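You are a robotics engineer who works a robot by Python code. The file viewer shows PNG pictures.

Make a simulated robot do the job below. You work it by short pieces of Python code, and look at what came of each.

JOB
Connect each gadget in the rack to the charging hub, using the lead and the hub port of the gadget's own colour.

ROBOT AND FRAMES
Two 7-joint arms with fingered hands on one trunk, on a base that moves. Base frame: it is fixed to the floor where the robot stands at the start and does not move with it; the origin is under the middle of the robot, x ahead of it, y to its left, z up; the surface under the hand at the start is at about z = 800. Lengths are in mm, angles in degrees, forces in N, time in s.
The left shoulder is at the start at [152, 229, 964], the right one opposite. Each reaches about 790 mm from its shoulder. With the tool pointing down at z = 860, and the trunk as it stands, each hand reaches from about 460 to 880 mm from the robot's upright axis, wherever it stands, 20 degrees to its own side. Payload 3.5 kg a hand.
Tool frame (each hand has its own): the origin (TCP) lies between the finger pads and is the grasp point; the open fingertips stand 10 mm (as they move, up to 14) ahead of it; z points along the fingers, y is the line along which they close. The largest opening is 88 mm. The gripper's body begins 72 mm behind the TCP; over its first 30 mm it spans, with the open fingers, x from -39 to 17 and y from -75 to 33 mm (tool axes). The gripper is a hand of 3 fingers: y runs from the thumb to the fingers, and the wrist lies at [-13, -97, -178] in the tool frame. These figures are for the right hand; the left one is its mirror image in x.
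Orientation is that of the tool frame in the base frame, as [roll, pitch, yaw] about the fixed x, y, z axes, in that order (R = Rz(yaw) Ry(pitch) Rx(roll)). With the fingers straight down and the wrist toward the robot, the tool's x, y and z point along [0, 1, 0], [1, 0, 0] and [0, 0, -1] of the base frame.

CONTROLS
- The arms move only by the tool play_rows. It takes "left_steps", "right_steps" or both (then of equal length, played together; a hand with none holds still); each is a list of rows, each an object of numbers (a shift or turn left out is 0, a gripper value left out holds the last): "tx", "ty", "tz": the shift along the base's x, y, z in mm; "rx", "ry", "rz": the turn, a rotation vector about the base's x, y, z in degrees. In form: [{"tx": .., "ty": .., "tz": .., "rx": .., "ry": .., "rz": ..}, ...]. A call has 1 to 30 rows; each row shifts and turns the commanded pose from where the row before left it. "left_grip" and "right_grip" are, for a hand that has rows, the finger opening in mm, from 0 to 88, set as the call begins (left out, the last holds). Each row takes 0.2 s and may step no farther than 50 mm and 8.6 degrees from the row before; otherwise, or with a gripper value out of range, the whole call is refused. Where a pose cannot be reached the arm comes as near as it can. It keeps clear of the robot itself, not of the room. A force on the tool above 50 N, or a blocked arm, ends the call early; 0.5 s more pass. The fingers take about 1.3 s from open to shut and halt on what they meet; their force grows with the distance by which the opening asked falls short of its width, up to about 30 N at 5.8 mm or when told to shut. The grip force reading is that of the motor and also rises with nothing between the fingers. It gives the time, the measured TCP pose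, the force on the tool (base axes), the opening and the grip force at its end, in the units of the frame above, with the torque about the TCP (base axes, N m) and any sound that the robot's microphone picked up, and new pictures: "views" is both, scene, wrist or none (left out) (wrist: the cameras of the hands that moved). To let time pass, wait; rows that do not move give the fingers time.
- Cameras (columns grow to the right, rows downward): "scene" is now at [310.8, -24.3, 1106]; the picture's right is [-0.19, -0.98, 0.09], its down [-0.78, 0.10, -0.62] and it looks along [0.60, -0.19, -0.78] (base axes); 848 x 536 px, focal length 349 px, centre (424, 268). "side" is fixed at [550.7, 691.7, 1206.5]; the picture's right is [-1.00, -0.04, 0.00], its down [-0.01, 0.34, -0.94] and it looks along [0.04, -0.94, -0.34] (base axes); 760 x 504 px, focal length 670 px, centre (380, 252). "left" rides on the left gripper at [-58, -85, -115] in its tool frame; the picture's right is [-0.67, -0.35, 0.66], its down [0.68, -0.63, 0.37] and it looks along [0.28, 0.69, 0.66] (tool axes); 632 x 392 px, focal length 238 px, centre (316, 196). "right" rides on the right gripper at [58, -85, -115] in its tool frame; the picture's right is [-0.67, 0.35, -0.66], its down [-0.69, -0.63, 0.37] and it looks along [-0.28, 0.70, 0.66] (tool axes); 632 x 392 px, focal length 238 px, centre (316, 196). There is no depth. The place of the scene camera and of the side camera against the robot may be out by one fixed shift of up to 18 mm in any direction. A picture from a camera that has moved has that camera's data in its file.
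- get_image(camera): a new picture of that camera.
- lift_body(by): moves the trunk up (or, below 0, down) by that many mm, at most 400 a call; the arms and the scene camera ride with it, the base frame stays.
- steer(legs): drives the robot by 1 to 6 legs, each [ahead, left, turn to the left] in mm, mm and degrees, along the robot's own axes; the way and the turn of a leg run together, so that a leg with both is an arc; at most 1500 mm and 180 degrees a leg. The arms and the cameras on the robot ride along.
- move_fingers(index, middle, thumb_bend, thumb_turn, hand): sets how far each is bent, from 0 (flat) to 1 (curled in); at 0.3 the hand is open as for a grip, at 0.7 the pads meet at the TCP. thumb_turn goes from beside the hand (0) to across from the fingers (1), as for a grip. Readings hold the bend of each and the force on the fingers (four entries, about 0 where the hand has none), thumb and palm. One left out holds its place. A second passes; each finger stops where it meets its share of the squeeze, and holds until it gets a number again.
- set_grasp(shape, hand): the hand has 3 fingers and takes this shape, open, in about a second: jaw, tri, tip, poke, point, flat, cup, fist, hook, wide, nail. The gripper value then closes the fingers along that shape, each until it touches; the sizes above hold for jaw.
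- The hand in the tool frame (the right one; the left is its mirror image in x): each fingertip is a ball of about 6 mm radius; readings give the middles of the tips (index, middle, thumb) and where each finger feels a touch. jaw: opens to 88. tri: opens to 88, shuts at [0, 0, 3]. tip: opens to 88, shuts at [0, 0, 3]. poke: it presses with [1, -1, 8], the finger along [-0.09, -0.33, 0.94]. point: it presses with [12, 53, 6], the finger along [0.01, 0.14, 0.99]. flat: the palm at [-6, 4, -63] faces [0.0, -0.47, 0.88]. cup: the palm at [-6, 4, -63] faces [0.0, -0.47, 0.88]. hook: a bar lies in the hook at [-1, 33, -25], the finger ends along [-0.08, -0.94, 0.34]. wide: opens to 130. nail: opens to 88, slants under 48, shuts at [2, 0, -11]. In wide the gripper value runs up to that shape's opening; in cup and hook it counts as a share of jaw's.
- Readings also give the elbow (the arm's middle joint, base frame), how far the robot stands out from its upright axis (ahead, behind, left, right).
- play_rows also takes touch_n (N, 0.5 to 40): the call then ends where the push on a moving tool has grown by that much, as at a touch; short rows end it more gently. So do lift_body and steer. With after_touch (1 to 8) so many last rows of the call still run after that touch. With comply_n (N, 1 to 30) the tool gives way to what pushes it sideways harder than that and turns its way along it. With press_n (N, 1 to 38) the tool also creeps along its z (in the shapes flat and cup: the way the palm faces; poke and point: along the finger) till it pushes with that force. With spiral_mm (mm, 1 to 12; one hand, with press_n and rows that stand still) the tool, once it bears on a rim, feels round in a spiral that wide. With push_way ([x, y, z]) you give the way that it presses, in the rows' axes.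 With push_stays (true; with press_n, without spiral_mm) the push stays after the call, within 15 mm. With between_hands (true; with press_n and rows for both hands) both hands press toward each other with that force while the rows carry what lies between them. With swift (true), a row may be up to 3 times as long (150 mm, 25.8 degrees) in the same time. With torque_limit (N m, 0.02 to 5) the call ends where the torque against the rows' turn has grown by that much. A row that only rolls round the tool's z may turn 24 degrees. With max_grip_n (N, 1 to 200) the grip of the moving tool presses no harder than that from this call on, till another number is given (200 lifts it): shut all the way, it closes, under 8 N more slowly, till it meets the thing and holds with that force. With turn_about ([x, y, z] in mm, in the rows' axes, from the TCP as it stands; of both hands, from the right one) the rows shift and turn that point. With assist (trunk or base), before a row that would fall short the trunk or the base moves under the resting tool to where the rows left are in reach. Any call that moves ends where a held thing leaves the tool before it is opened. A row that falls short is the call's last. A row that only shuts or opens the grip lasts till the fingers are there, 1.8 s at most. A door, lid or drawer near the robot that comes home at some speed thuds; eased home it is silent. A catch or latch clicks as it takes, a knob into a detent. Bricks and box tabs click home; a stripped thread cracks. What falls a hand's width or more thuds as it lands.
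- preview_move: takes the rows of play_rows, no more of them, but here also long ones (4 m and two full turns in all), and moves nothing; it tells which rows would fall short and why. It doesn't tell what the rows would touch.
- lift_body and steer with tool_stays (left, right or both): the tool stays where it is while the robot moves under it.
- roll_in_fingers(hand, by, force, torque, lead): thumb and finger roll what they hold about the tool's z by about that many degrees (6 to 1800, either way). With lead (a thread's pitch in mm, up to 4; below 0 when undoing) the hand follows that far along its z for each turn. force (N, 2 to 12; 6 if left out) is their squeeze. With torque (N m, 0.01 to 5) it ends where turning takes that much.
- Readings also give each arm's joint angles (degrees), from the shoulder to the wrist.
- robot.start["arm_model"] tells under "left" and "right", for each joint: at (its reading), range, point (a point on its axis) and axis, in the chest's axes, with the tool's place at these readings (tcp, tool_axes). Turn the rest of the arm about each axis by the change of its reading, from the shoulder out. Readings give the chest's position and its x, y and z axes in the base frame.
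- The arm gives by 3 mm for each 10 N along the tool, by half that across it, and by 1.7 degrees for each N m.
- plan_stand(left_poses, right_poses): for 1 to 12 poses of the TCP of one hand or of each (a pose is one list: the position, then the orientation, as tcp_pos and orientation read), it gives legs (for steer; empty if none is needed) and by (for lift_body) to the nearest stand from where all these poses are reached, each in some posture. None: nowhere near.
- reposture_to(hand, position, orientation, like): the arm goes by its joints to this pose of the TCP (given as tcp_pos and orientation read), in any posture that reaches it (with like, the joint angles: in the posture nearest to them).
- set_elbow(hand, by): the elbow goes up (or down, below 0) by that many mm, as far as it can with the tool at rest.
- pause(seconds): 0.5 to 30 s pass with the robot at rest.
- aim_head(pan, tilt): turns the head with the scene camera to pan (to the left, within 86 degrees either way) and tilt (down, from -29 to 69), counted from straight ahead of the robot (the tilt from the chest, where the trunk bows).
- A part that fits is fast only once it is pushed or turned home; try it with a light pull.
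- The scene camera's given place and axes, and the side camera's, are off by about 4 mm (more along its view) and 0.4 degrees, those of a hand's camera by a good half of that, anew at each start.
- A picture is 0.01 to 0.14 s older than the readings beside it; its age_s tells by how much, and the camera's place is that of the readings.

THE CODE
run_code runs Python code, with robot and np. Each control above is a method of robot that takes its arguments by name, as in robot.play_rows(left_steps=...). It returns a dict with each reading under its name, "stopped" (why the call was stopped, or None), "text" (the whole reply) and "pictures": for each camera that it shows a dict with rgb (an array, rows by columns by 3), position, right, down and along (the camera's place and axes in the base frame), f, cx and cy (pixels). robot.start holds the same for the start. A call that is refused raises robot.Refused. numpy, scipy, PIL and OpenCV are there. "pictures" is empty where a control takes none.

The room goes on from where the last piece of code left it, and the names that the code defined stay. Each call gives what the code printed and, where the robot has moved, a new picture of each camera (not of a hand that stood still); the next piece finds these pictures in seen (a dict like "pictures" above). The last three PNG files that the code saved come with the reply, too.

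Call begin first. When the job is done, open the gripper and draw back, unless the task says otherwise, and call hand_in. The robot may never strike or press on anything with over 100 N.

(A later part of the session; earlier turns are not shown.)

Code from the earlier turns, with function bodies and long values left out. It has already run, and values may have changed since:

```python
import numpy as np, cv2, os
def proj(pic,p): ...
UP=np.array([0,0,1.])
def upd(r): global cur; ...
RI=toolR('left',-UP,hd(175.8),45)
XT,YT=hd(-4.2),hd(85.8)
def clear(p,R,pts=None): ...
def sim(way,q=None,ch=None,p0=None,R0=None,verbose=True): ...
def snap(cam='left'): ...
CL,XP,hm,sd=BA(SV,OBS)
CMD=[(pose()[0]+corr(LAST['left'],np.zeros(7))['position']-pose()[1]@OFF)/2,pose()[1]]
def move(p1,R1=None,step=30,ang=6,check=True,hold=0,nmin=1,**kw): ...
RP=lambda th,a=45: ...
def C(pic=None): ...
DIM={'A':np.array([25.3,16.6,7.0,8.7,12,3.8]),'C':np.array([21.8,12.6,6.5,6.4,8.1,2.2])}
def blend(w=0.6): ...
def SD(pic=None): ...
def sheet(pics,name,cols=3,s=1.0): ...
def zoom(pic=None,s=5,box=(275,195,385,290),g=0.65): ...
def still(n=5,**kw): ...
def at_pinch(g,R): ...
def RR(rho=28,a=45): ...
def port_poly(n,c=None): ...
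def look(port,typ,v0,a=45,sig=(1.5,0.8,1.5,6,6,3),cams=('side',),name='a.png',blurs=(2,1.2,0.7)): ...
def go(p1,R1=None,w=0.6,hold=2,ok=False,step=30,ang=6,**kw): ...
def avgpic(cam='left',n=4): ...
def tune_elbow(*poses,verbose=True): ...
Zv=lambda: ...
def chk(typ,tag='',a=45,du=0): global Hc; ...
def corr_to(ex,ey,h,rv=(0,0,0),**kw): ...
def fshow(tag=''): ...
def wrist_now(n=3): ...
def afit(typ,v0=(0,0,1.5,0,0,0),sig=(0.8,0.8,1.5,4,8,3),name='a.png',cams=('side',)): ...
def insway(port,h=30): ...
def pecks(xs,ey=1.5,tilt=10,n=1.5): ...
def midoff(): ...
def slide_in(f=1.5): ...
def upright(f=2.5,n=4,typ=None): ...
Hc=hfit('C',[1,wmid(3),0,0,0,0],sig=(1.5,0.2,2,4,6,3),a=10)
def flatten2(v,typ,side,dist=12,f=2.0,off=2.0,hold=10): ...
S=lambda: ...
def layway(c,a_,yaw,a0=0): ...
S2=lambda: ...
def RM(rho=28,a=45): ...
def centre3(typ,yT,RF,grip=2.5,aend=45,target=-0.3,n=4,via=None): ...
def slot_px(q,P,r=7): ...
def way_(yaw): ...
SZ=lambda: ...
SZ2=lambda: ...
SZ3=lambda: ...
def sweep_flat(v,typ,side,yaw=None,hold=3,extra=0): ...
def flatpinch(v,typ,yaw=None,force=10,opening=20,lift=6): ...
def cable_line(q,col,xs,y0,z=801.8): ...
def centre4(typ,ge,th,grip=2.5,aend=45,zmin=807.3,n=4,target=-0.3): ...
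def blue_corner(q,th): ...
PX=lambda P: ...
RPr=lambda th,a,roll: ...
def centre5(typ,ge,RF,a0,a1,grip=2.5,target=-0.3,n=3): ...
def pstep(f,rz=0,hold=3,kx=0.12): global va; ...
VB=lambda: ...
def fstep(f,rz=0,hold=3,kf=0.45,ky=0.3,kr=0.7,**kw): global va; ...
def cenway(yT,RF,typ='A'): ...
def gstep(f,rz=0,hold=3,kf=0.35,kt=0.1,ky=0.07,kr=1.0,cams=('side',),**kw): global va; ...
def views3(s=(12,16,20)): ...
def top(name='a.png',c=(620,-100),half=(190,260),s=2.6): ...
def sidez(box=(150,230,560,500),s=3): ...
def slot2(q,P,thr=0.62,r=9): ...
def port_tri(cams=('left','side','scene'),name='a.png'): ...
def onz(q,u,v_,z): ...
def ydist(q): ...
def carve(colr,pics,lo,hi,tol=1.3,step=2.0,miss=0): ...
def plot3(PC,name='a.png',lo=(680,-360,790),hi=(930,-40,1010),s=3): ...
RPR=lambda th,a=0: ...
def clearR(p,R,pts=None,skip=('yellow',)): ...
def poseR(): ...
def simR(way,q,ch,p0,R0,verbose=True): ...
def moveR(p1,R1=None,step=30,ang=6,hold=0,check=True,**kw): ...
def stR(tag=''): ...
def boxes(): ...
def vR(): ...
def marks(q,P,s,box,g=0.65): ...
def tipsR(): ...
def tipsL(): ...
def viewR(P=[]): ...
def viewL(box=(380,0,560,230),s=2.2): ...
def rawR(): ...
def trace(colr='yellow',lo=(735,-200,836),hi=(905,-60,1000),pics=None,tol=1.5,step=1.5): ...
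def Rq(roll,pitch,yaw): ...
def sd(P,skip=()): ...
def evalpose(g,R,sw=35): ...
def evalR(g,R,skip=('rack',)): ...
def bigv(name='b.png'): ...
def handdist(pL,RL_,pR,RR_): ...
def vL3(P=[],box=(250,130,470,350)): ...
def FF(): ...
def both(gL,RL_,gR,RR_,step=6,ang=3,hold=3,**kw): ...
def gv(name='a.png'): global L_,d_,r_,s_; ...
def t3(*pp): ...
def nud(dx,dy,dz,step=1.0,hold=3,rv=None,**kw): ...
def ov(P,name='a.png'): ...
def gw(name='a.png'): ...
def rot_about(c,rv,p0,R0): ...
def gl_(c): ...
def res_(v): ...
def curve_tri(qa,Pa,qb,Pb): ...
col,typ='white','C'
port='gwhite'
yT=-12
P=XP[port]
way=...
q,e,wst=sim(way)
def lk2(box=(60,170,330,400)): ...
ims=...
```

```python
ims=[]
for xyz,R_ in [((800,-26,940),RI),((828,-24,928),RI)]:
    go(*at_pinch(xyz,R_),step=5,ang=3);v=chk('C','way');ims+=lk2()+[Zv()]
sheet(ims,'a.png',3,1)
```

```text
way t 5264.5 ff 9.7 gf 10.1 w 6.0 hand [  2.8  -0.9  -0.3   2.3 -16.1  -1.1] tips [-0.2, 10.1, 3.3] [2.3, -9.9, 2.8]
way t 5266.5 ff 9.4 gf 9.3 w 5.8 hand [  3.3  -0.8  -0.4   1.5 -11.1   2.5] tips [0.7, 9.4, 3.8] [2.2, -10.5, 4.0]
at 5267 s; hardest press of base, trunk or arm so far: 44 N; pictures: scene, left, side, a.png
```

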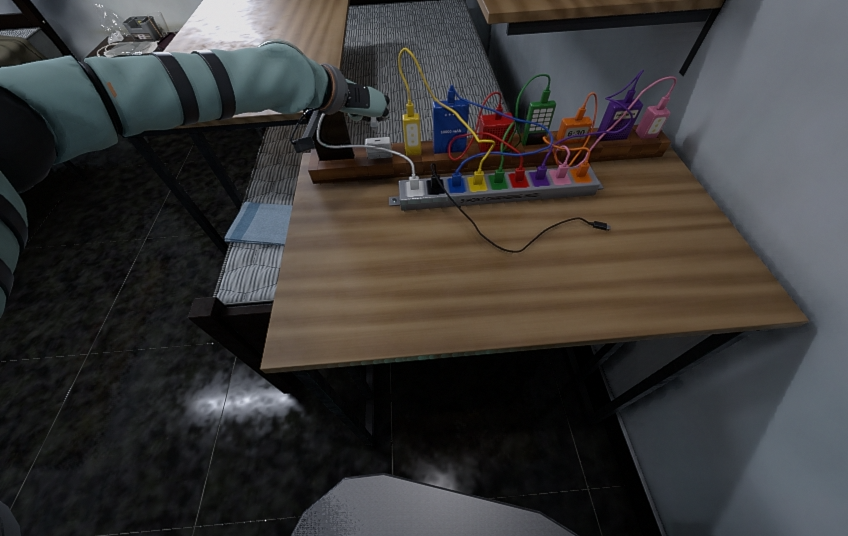

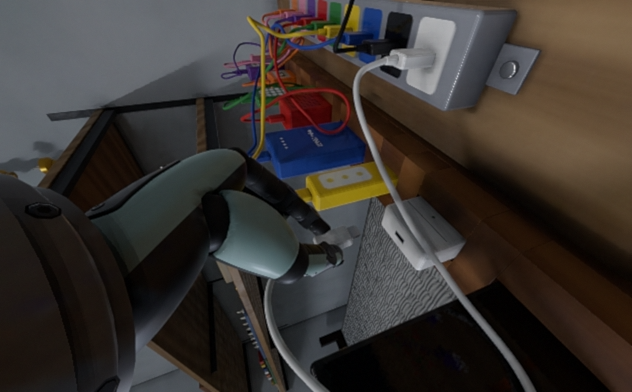

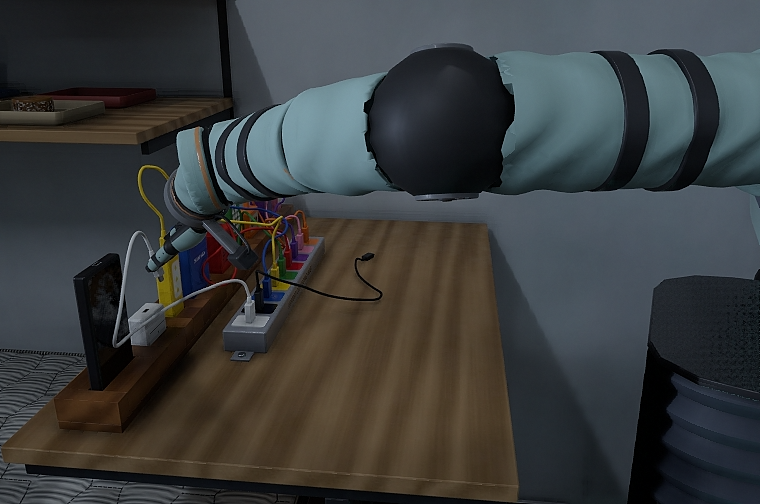

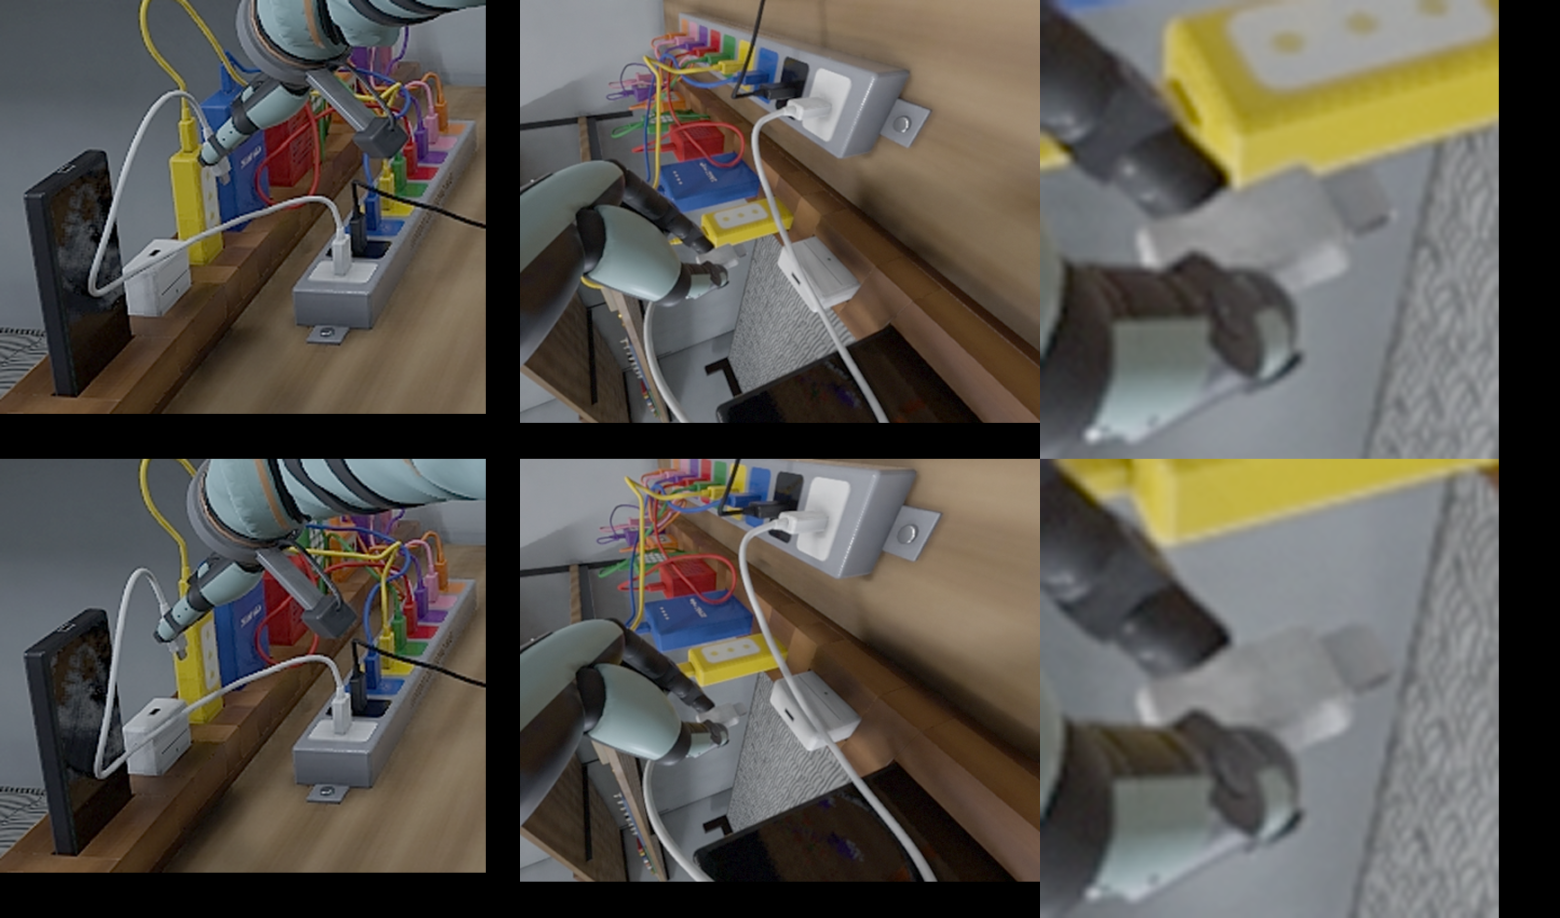

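```python
go(*at_pinch(P+XT*1+[0,1,42],RI),step=4,ang=3)
tune_elbow(*insway(port,40))
v=chk('C','hover')
Lk=look(port,typ,Hc['v'],sig=(1.5,0.4,1.5,4,8,4),cams=('side',))
```

```text
elbow: q3 -60 score 42 dz -40 [ 74  54 -60  65  98 -36 -59] 1073
hover t 5269.6 ff 9.8 gf 9.3 w 6.2 hand [ 4.2 -0.7  0.6 -0.1 -8.9  6.3] tips [0.7, 9.4, 3.8] [-0.1, -11.2, 2.9]
cam fix [-0.19  0.02 -0.29] 1 rms 0.0
hand [ 4.31 -0.46  0.33  0.78 -6.87  7.63] shift [-0.29  0.04 -0.39] | tip-port (x,y,z) [-2.22, 0.07, 19.41] tilt [-6.97  7.74 -0.8 ] tool-cmd [-0.26  0.29 -1.04]
at 5270 s; hardest press of base, trunk or arm so far: 44 N; pictures: scene, left, side, a.png
```

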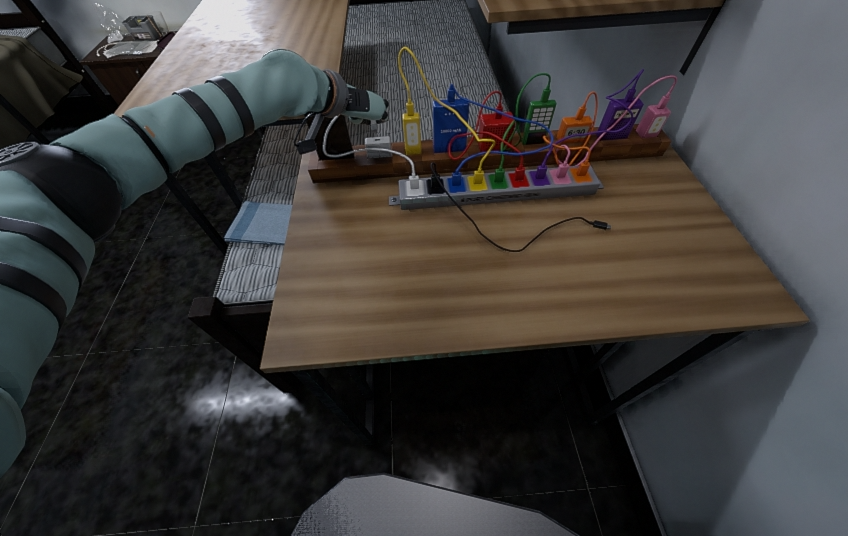

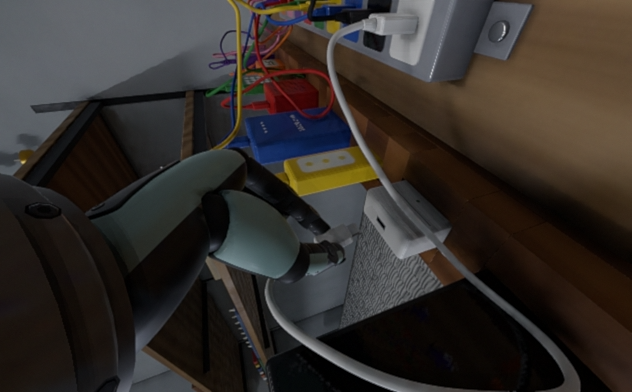

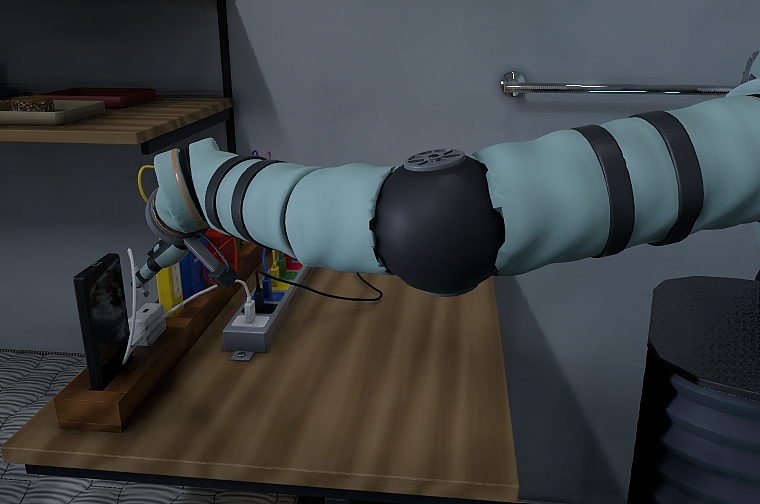

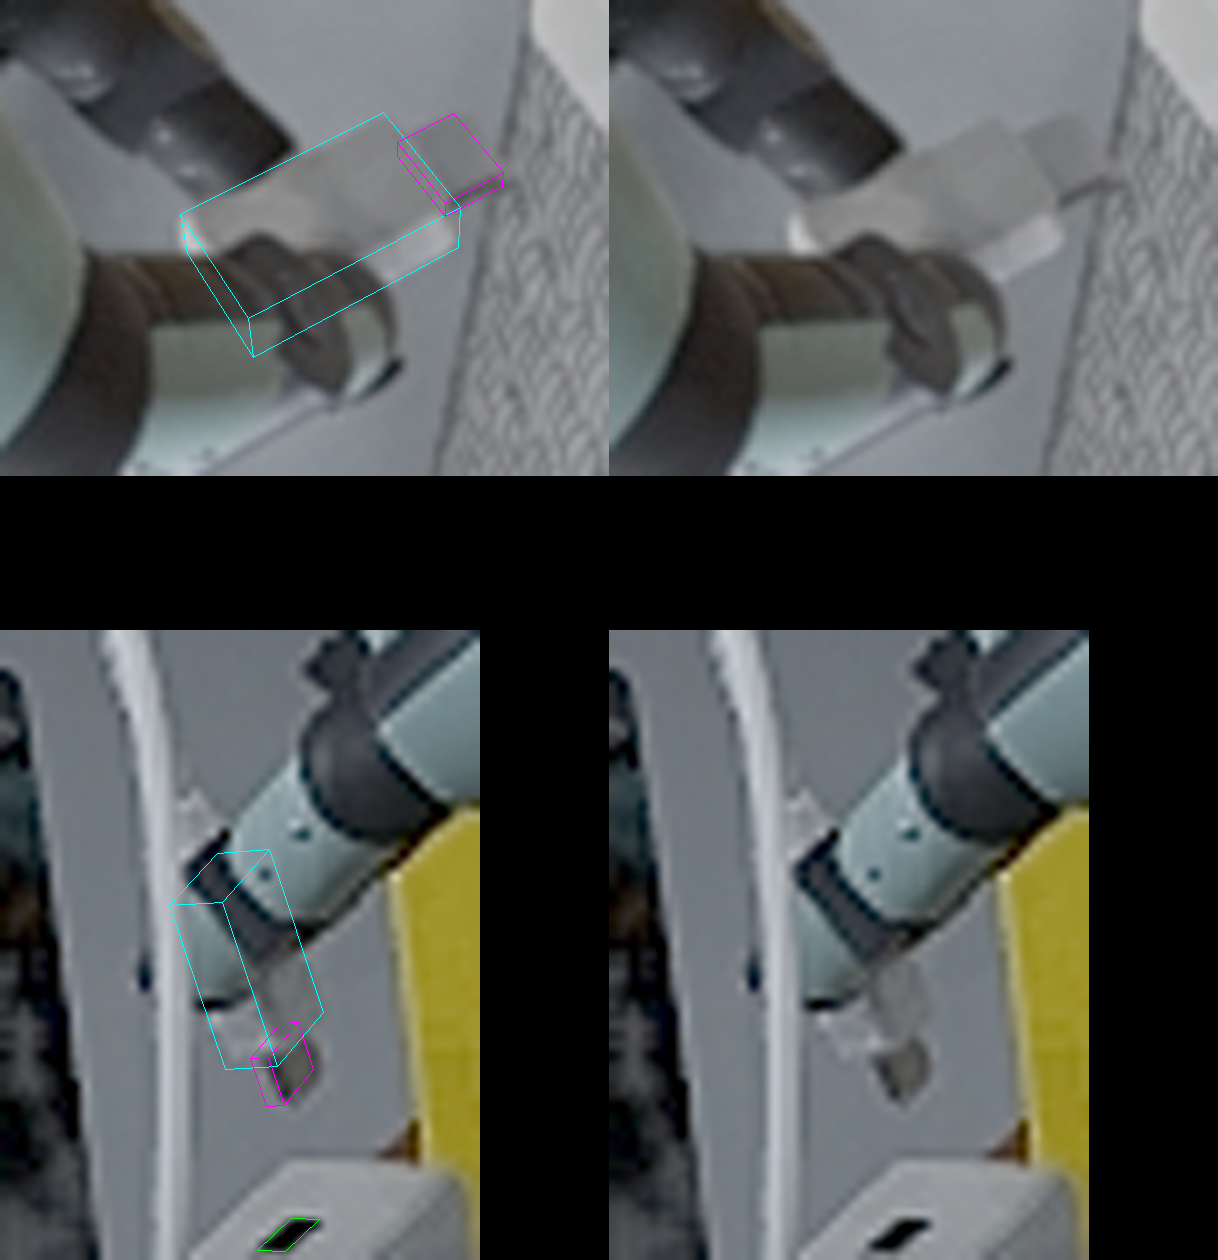

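```python
corr_to(0,0.5,7,rv=-YT*8+XT*5)
Lk=look(port,typ,Lk['v'],sig=(1.5,0.4,1.5,4,8,4),cams=('side',))
VREF=Lk['v'].copy()
print(cur['left_joint angles'],cur['left_ft_force'],clear(*CMD))
```

```text
cam fix [ 0.22  0.44 -0.24] 1 rms 0.0
hand [ 3.9  -0.21 -0.91  0.56 -9.96  5.67] shift [-0.59 -0.23 -0.22] | tip-port (x,y,z) [1.23, 0.99, 8.95] tilt [-0.54  2.07 -0.38] tool-cmd [0.6  0.48 0.36]
[72.8, 54.3, -63.4, 70.5, 76.8, -29.7, -47.9] [0.0, 0.5, 0.0] (11.8, 'yellow', 'h8')
at 5271 s; hardest press of base, trunk or arm so far: 44 N; pictures: scene, left, side, a.png
```

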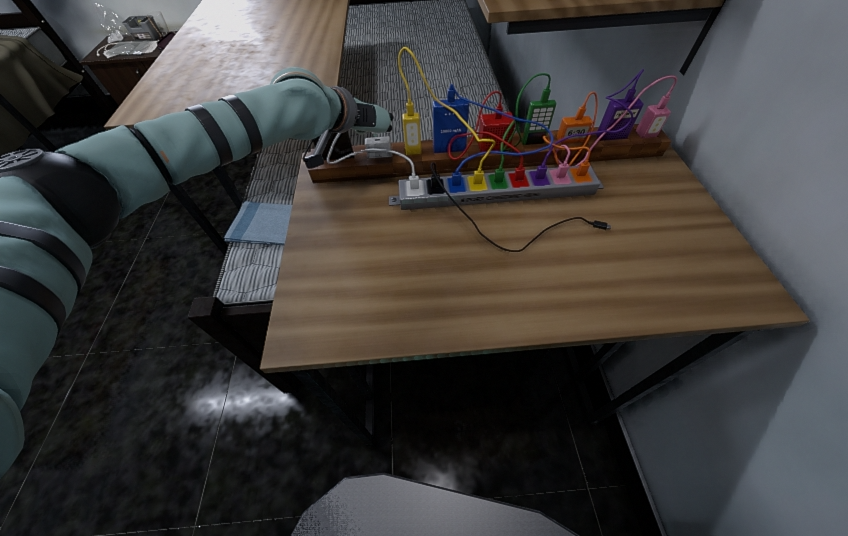

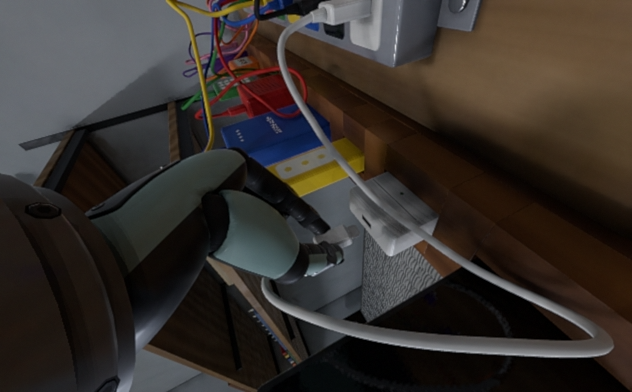

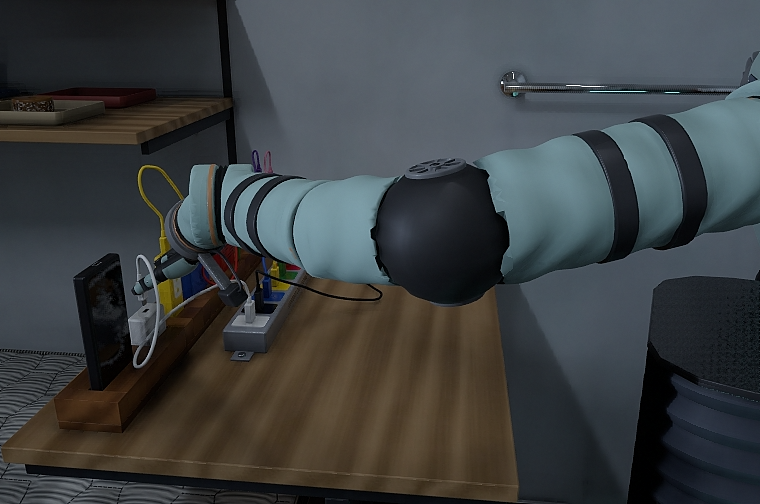

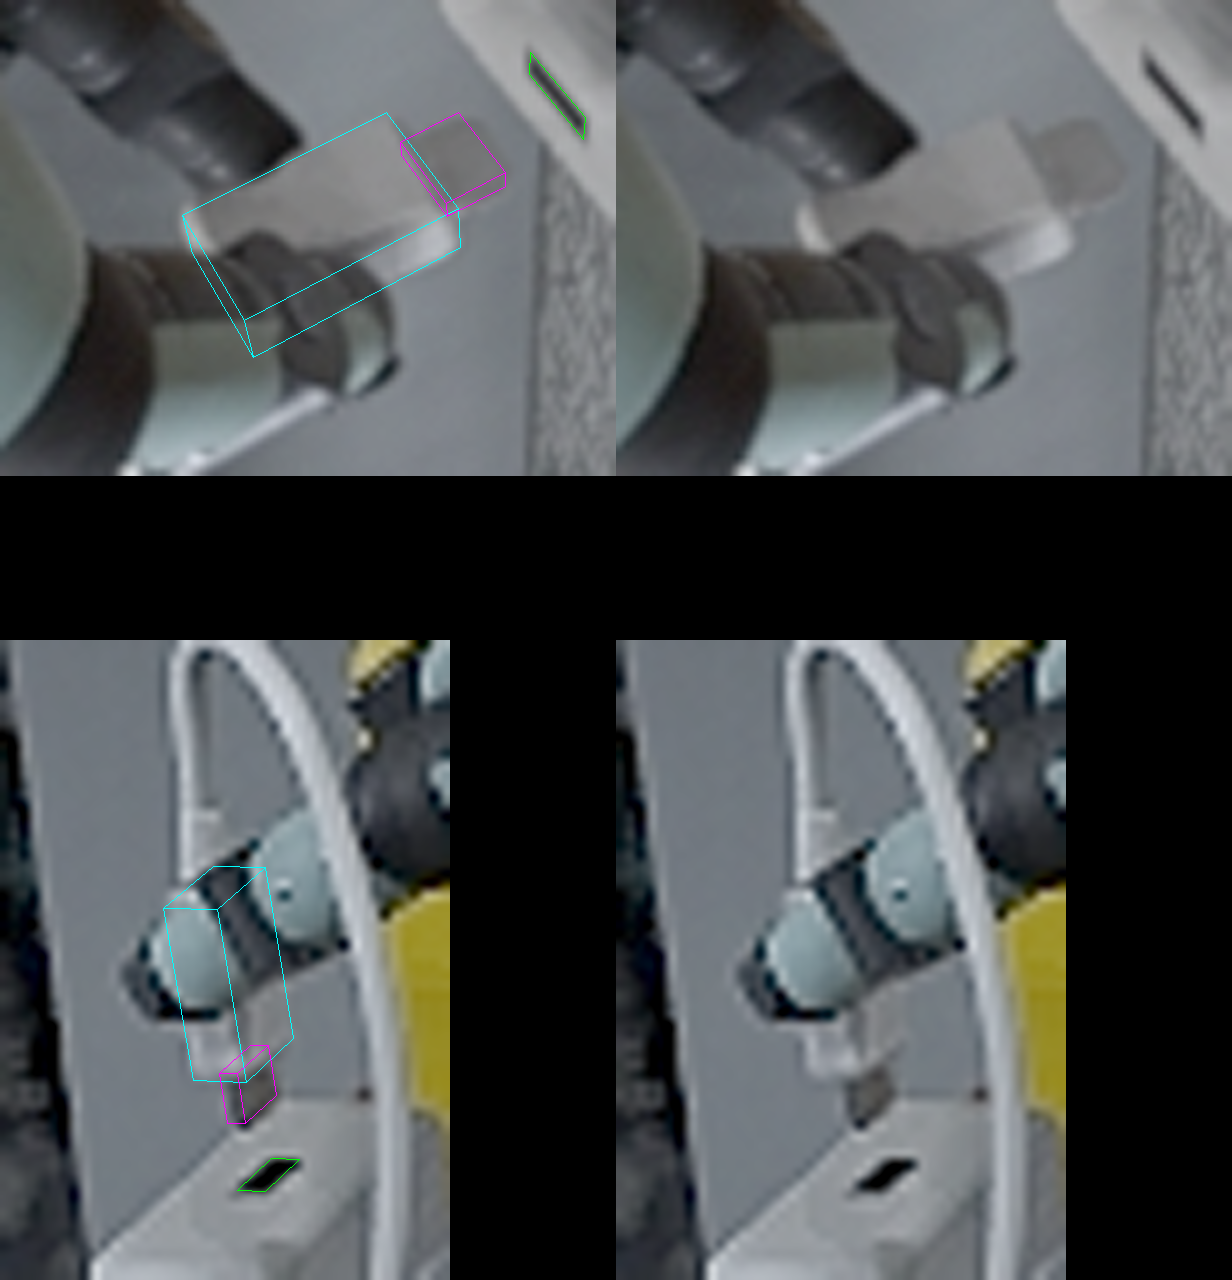

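```python
corr_to(0.3,1.2,4,rv=XT*9.5-YT*1.5);print(clear(*CMD))
ims=[];ok=pecks([0.3,-0.3,0.9,-0.9,1.5],ey=1.2,tilt=9);print(ok)
if ok:
    MO=midoff();print('MO',MO)
sheet(ims[-6:],'a.png',3);sheet(views3(),'b.png',3)
```

```text
(10.6, 'yellow', 'h8')
peck 0.3 air [1.  1.2 3.5] down [-0.2  1.6 -1.2] corner -1.9 F [ 0.2 -0.3  0.3]
True
MO [-1.46 -1.29 21.8 ]
at 5279 s; hardest press of base, trunk or arm so far: 44 N; pictures: scene, left, side, a.png, b.png
```

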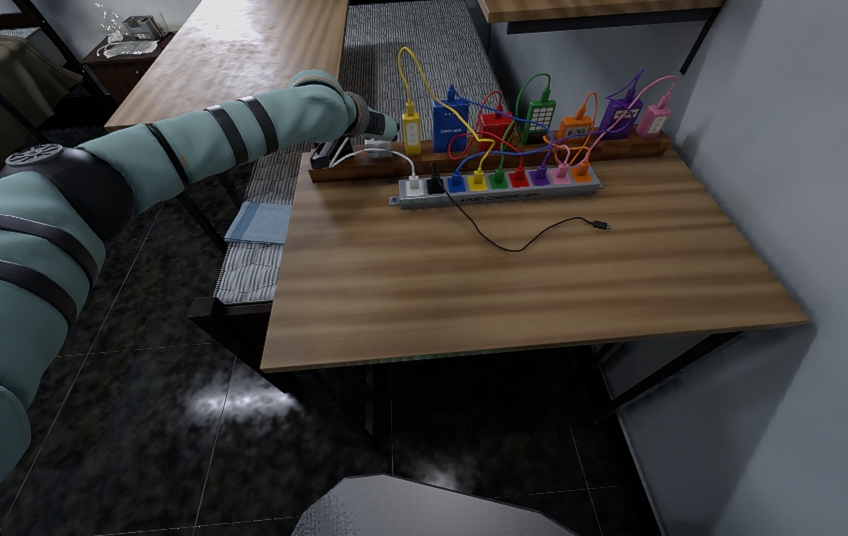

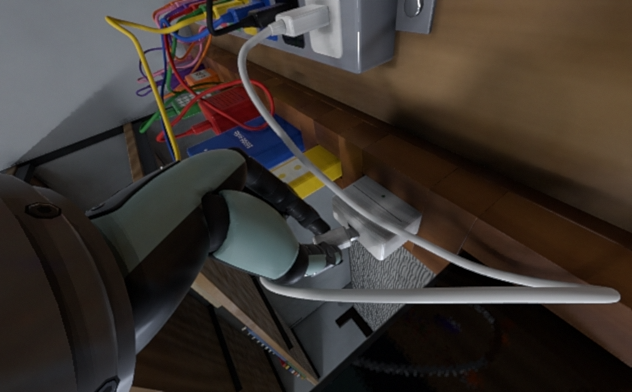

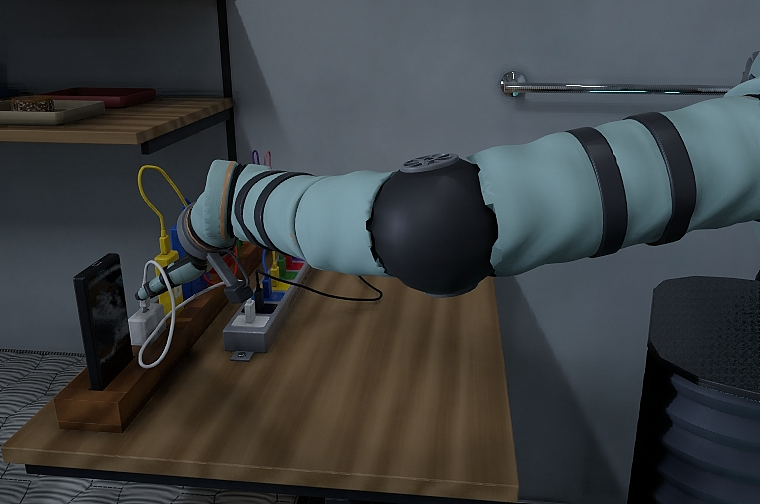

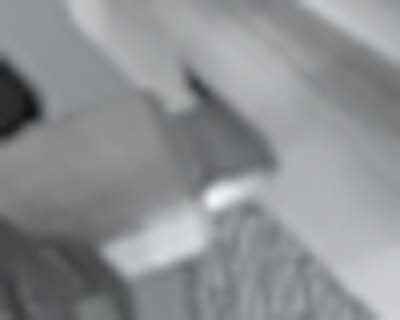

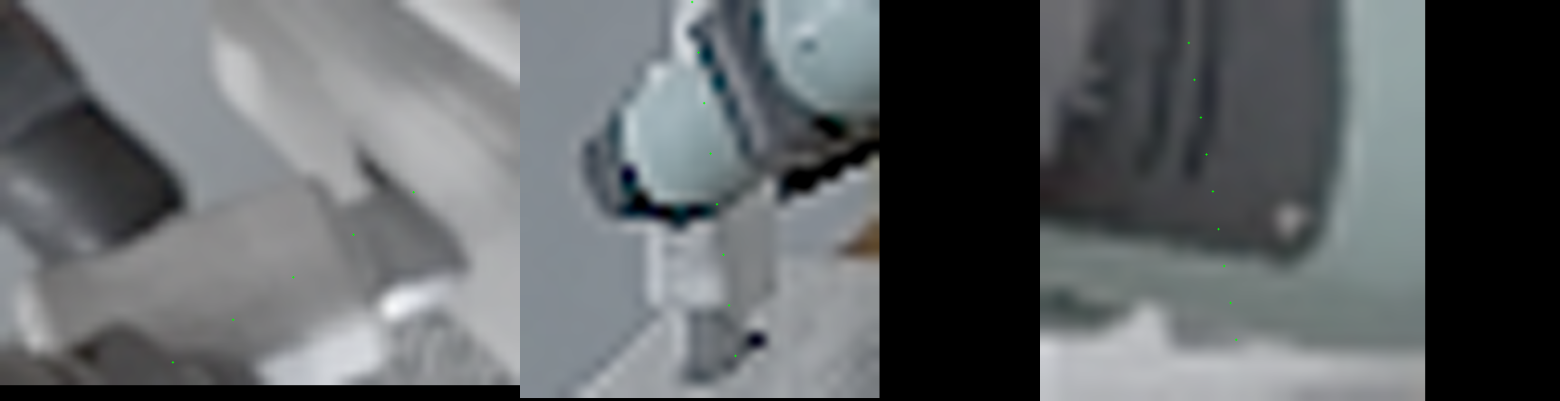

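```python
ims=[];slide_in();upright()
va=afit(typ)
sheet(ims,'b.png',4);sheet(views3(),'c.png',3)
```

```text
slide e [ 0.9  0.9 -1.7] F [0.4 0.2 1.4]
slide e [-0.2  0.4 -1.7] F [ 0.  -0.5  0.6]
slide e [ 0.4 -1.5 -2.9] F [-0.3  0.2  1.1]
up depth 3.1 mid [-1.7 -4.1 18.7] line y2 r20 gz 17.2 F [ 0.1 -0.4  2.3] hand [11. -9.  3.] ff 10.1  
up depth 3.6 mid [-1.2 -3.1 18.2] line y-1 r17 gz 16.6 F [-0.3 -0.8  3.1] hand [ 7. -9. -0.] ff 10.2  
up depth 2.9 mid [-1.  -1.1 18.9] line y-3 r15 gz 17.4 F [-0.1 -1.2  2.4] hand [ 5. -9. -3.] ff 10.3  
up depth 2.8 mid [-1.  -1.1 18.9] line y-0 r14 gz 17.4 F [-0.3 -0.9  2.4] hand [ 4. -9.  0.] ff 10.3  
afit port [-1.   1.8] depth 1.5 tilt [ 3.3 -2.  -5.5] sd [0.2 0.2 0.1 0.6 0.9 0.9]
at 5288 s; hardest press of base, trunk or arm so far: 44 N; pictures: scene, left, side, a.png, b.png, c.png
```

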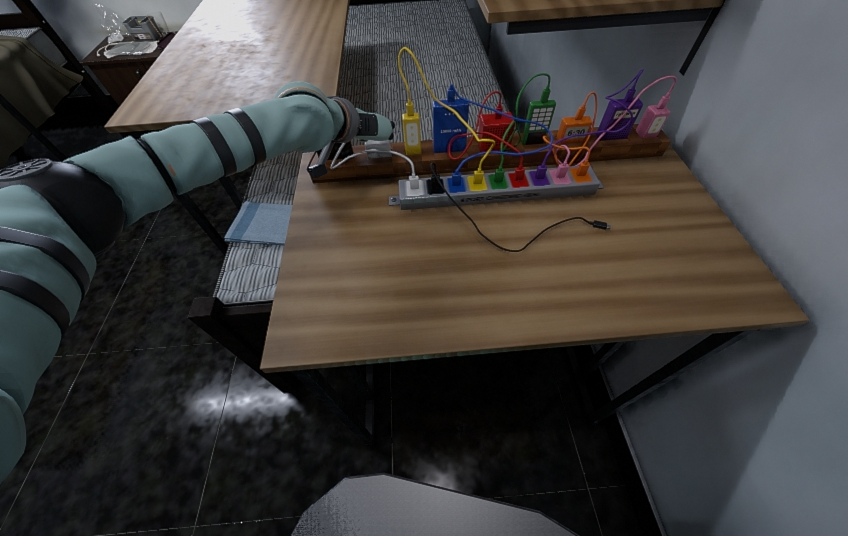

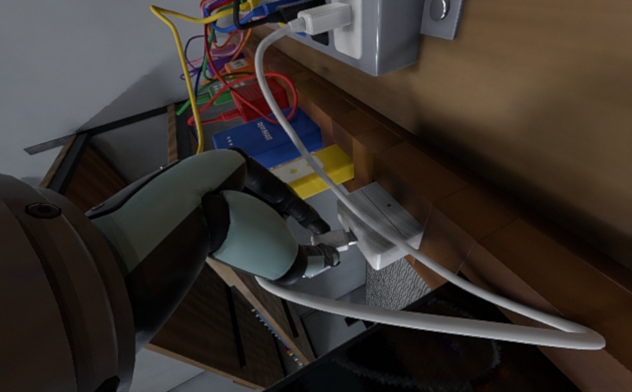

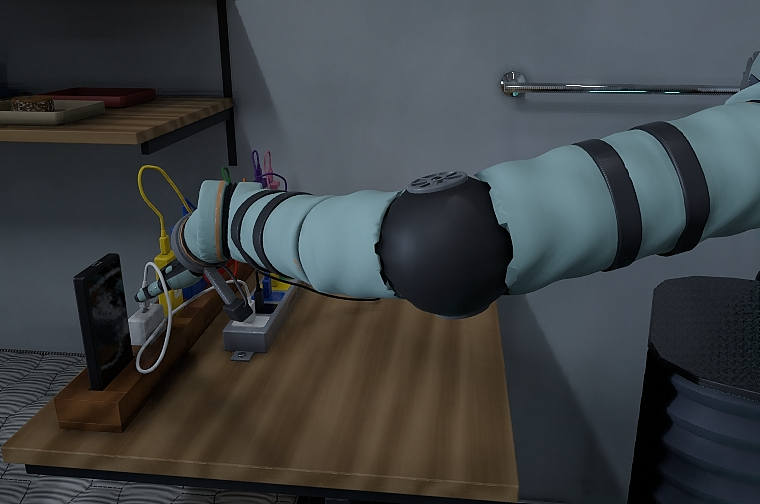

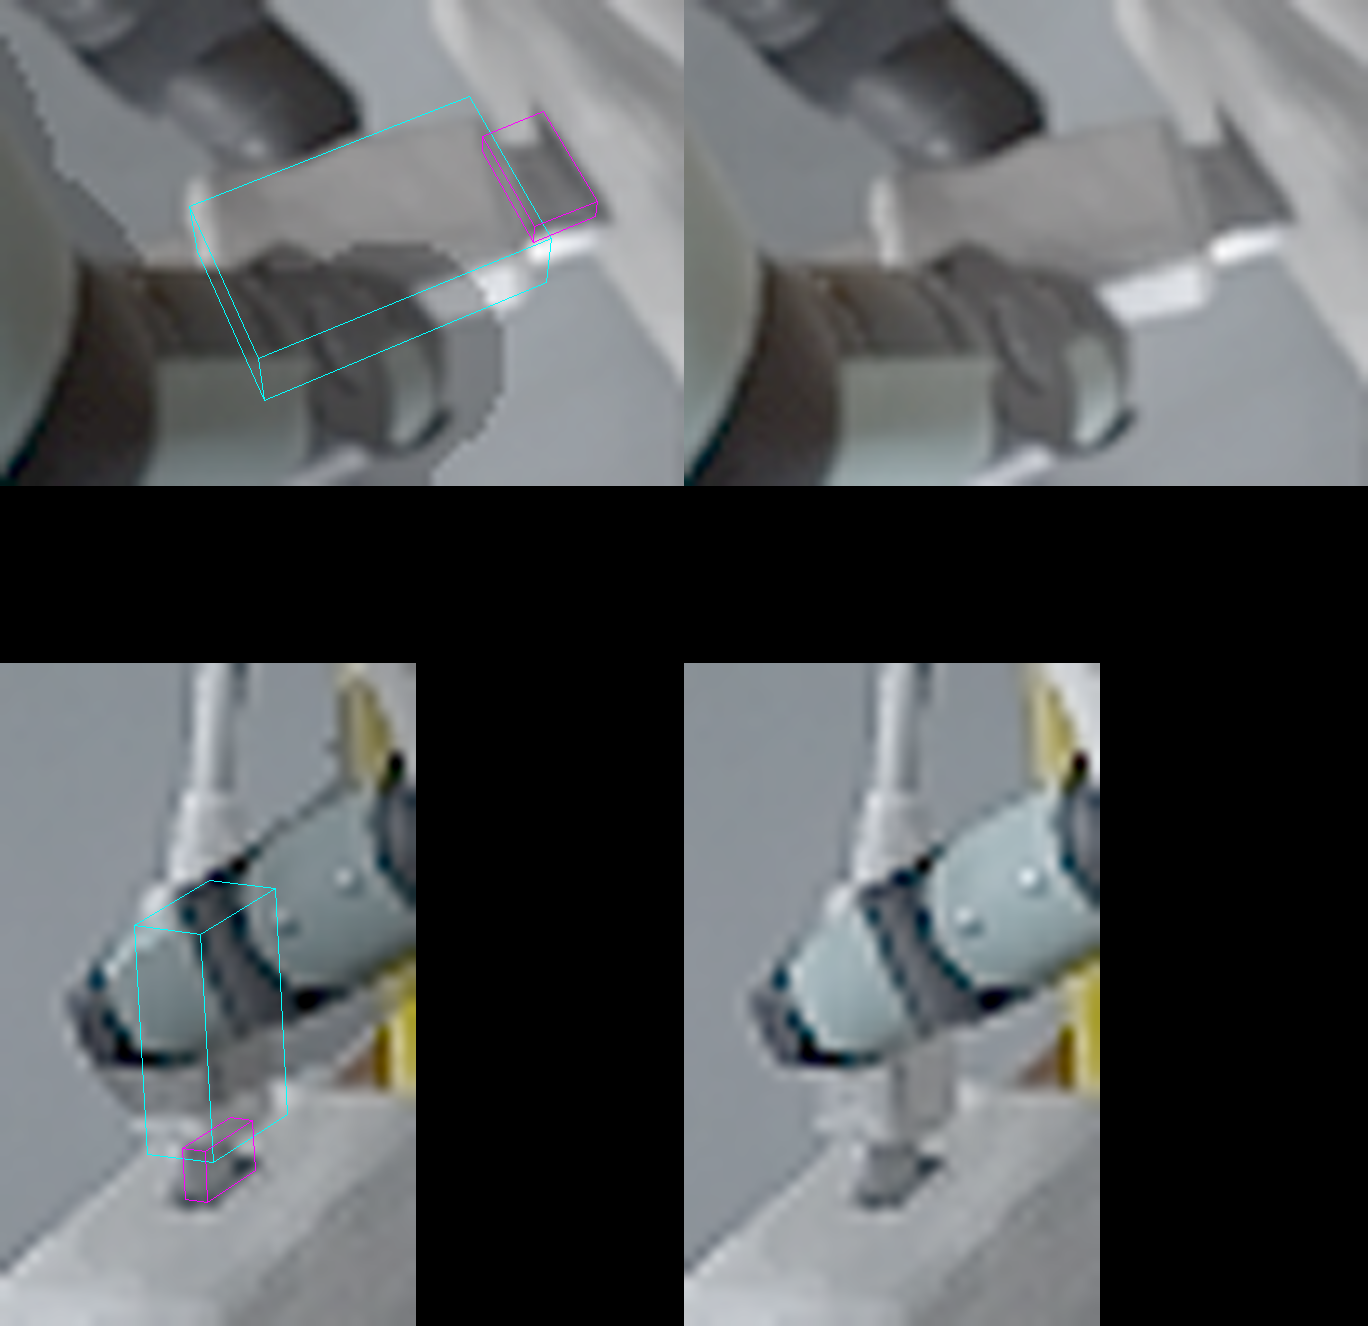

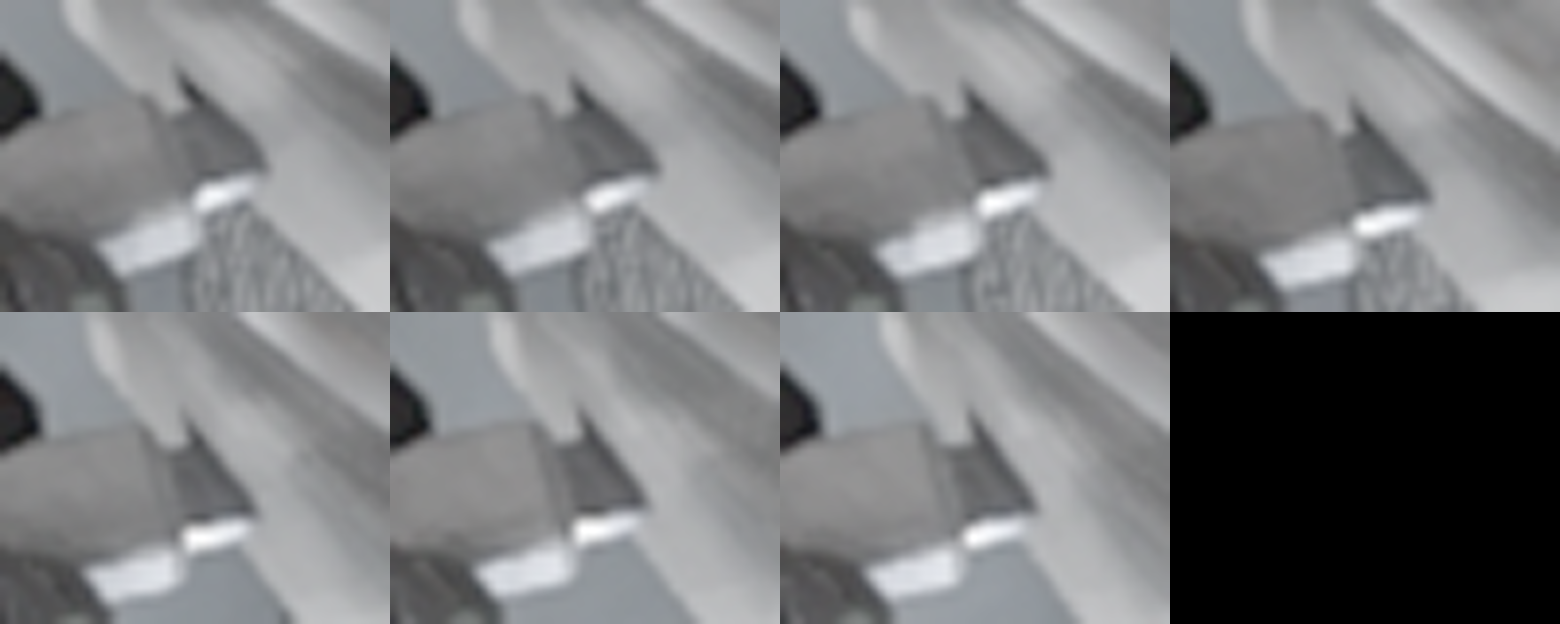

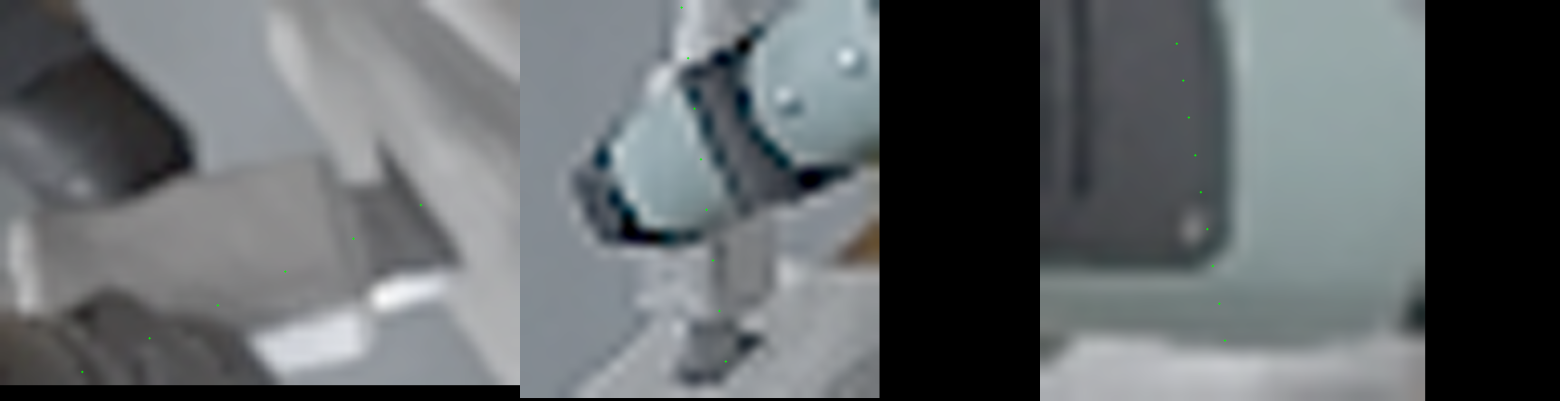

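```python
def big(port=None,n=4,s=22,name='a.png'):
    port=port or globals()['port'];w_,k=wrist_now();w_=dict(w_);w_['rgb']=avgpic('left',n)['rgb'];d_=SD(avgpic('side',n));out=[]
    for q,hw in ((w_,(26,18)),(d_,(18,18))):
        u,v_=proj(q,XP[port]+UP*4).ravel()[:2];b=(int(u)-hw[0],int(v_)-hw[1]);box=(*b,b[0]+2*hw[0],b[1]+2*hw[1])
        c=q['rgb'][box[1]:box[3],box[0]:box[2]].astype(float);lo,hi=np.percentile(c,0.5),np.percentile(c,99.5)
        im=cv2.resize((np.clip((c-lo)/(hi-lo),0,1)**0.8*255).astype(np.uint8),None,fx=s*0.8,fy=s*0.8,interpolation=cv2.INTER_LANCZOS4)
        im2=im.copy();cv2.polylines(im2,[np.round((proj(q,port_poly(port))-b)*s*0.8).astype(np.int32)],True,(0,255,0),1)
        for h in range(0,26,2): cv2.circle(im2,tuple(np.round((proj(q,XP[port]+UP*h).ravel()[:2]-b)*s*0.8).astype(int)),2,(255,0,0),-1)
        out+=[im,im2]
    sheet([out[0],out[2],out[1],out[3]],name,2,1)
big();print(cur['left_fingertips'],DIM['C'])
```

```text
[[0.3, 10.2, 3.8], [7.0, -2.2, -50.6], [3.4, -10.6, 2.1]] [21.8 12.6  6.5  6.4  8.1  2.2]
at 5288 s; hardest press of base, trunk or arm so far: 44 N; pictures: a.png
```

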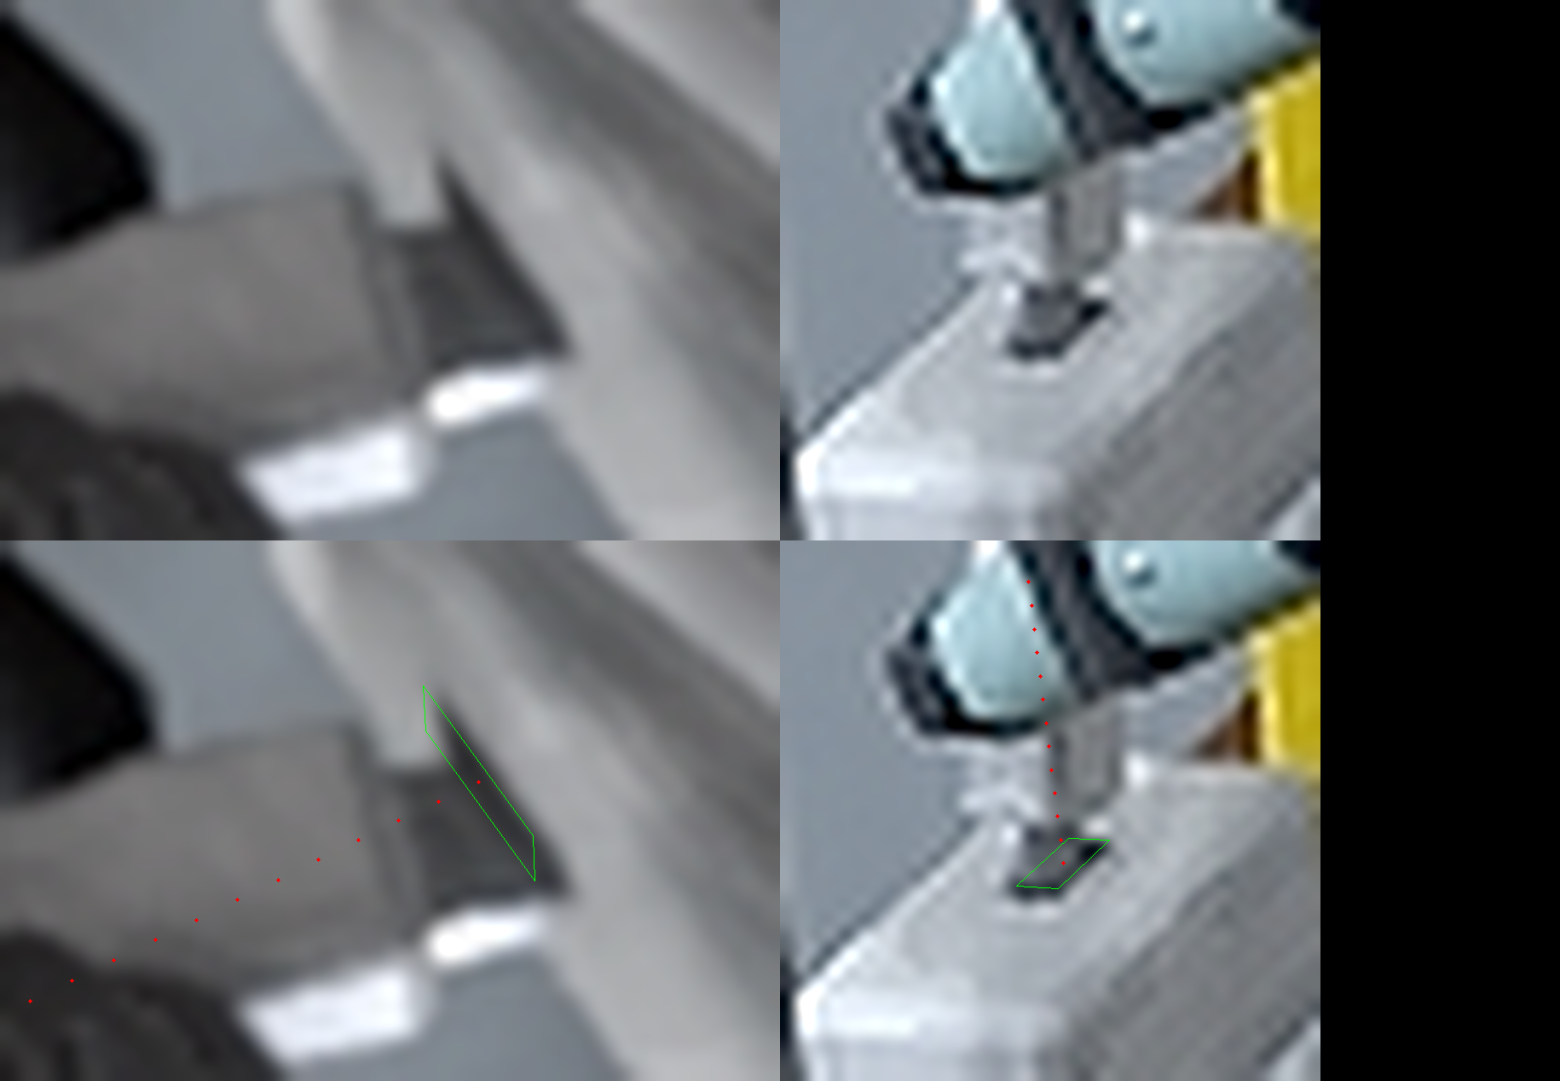

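```python
def wz(n=2,s=9):
    w_,k=wrist_now();w_=dict(w_);w_['rgb']=avgpic('left',n)['rgb'];box=(322,215,378,257)
    c=w_['rgb'][box[1]:box[3],box[0]:box[2]].astype(float);lo,hi=np.percentile(c,0.5),np.percentile(c,99.5)
    im=cv2.resize((np.clip((c-lo)/(hi-lo),0,1)**0.8*255).astype(np.uint8),None,fx=s,fy=s,interpolation=cv2.INTER_LANCZOS4)
    for h in range(0,26,2): cv2.circle(im,tuple(np.round((proj(w_,XP[port]+UP*h).ravel()[:2]-box[:2])*s).astype(int)),1,(255,0,0),-1)
    return im
ims=[wz()]
blend(1.0)
for d in [(0,0,1.2),(0,-0.8,0.2),(0,-0.8,0)]:
    move(CMD[0]+XT*d[0]+YT*d[1]+UP*d[2],step=0.5,hold=4,check=False,views='wrist');fshow(str(d));ims.append(wz())
sheet(ims,'a.png',2)
```

```text
(0, 0, 1.2) mid [-2.9 -1.7 20.1] line y2 r12 gz 19.0 F [0.2 0.1 0.6] hand [ 4. -9.  0.] ff 10.3  
(0, -0.8, 0.2) mid [-2.3 -2.4 19.8] line y2 r12 gz 18.7 F [-0.1  0.1  0.3] hand [ 4. -9.  0.] ff 10.0  
(0, -0.8, 0) mid [-1.8 -2.8 19.4] line y2 r12 gz 18.3 F [0.  0.2 0.3] hand [ 4. -9.  0.] ff 9.9
at 5292 s; hardest press of base, trunk or arm so far: 44 N; pictures: scene, side, a.png
```

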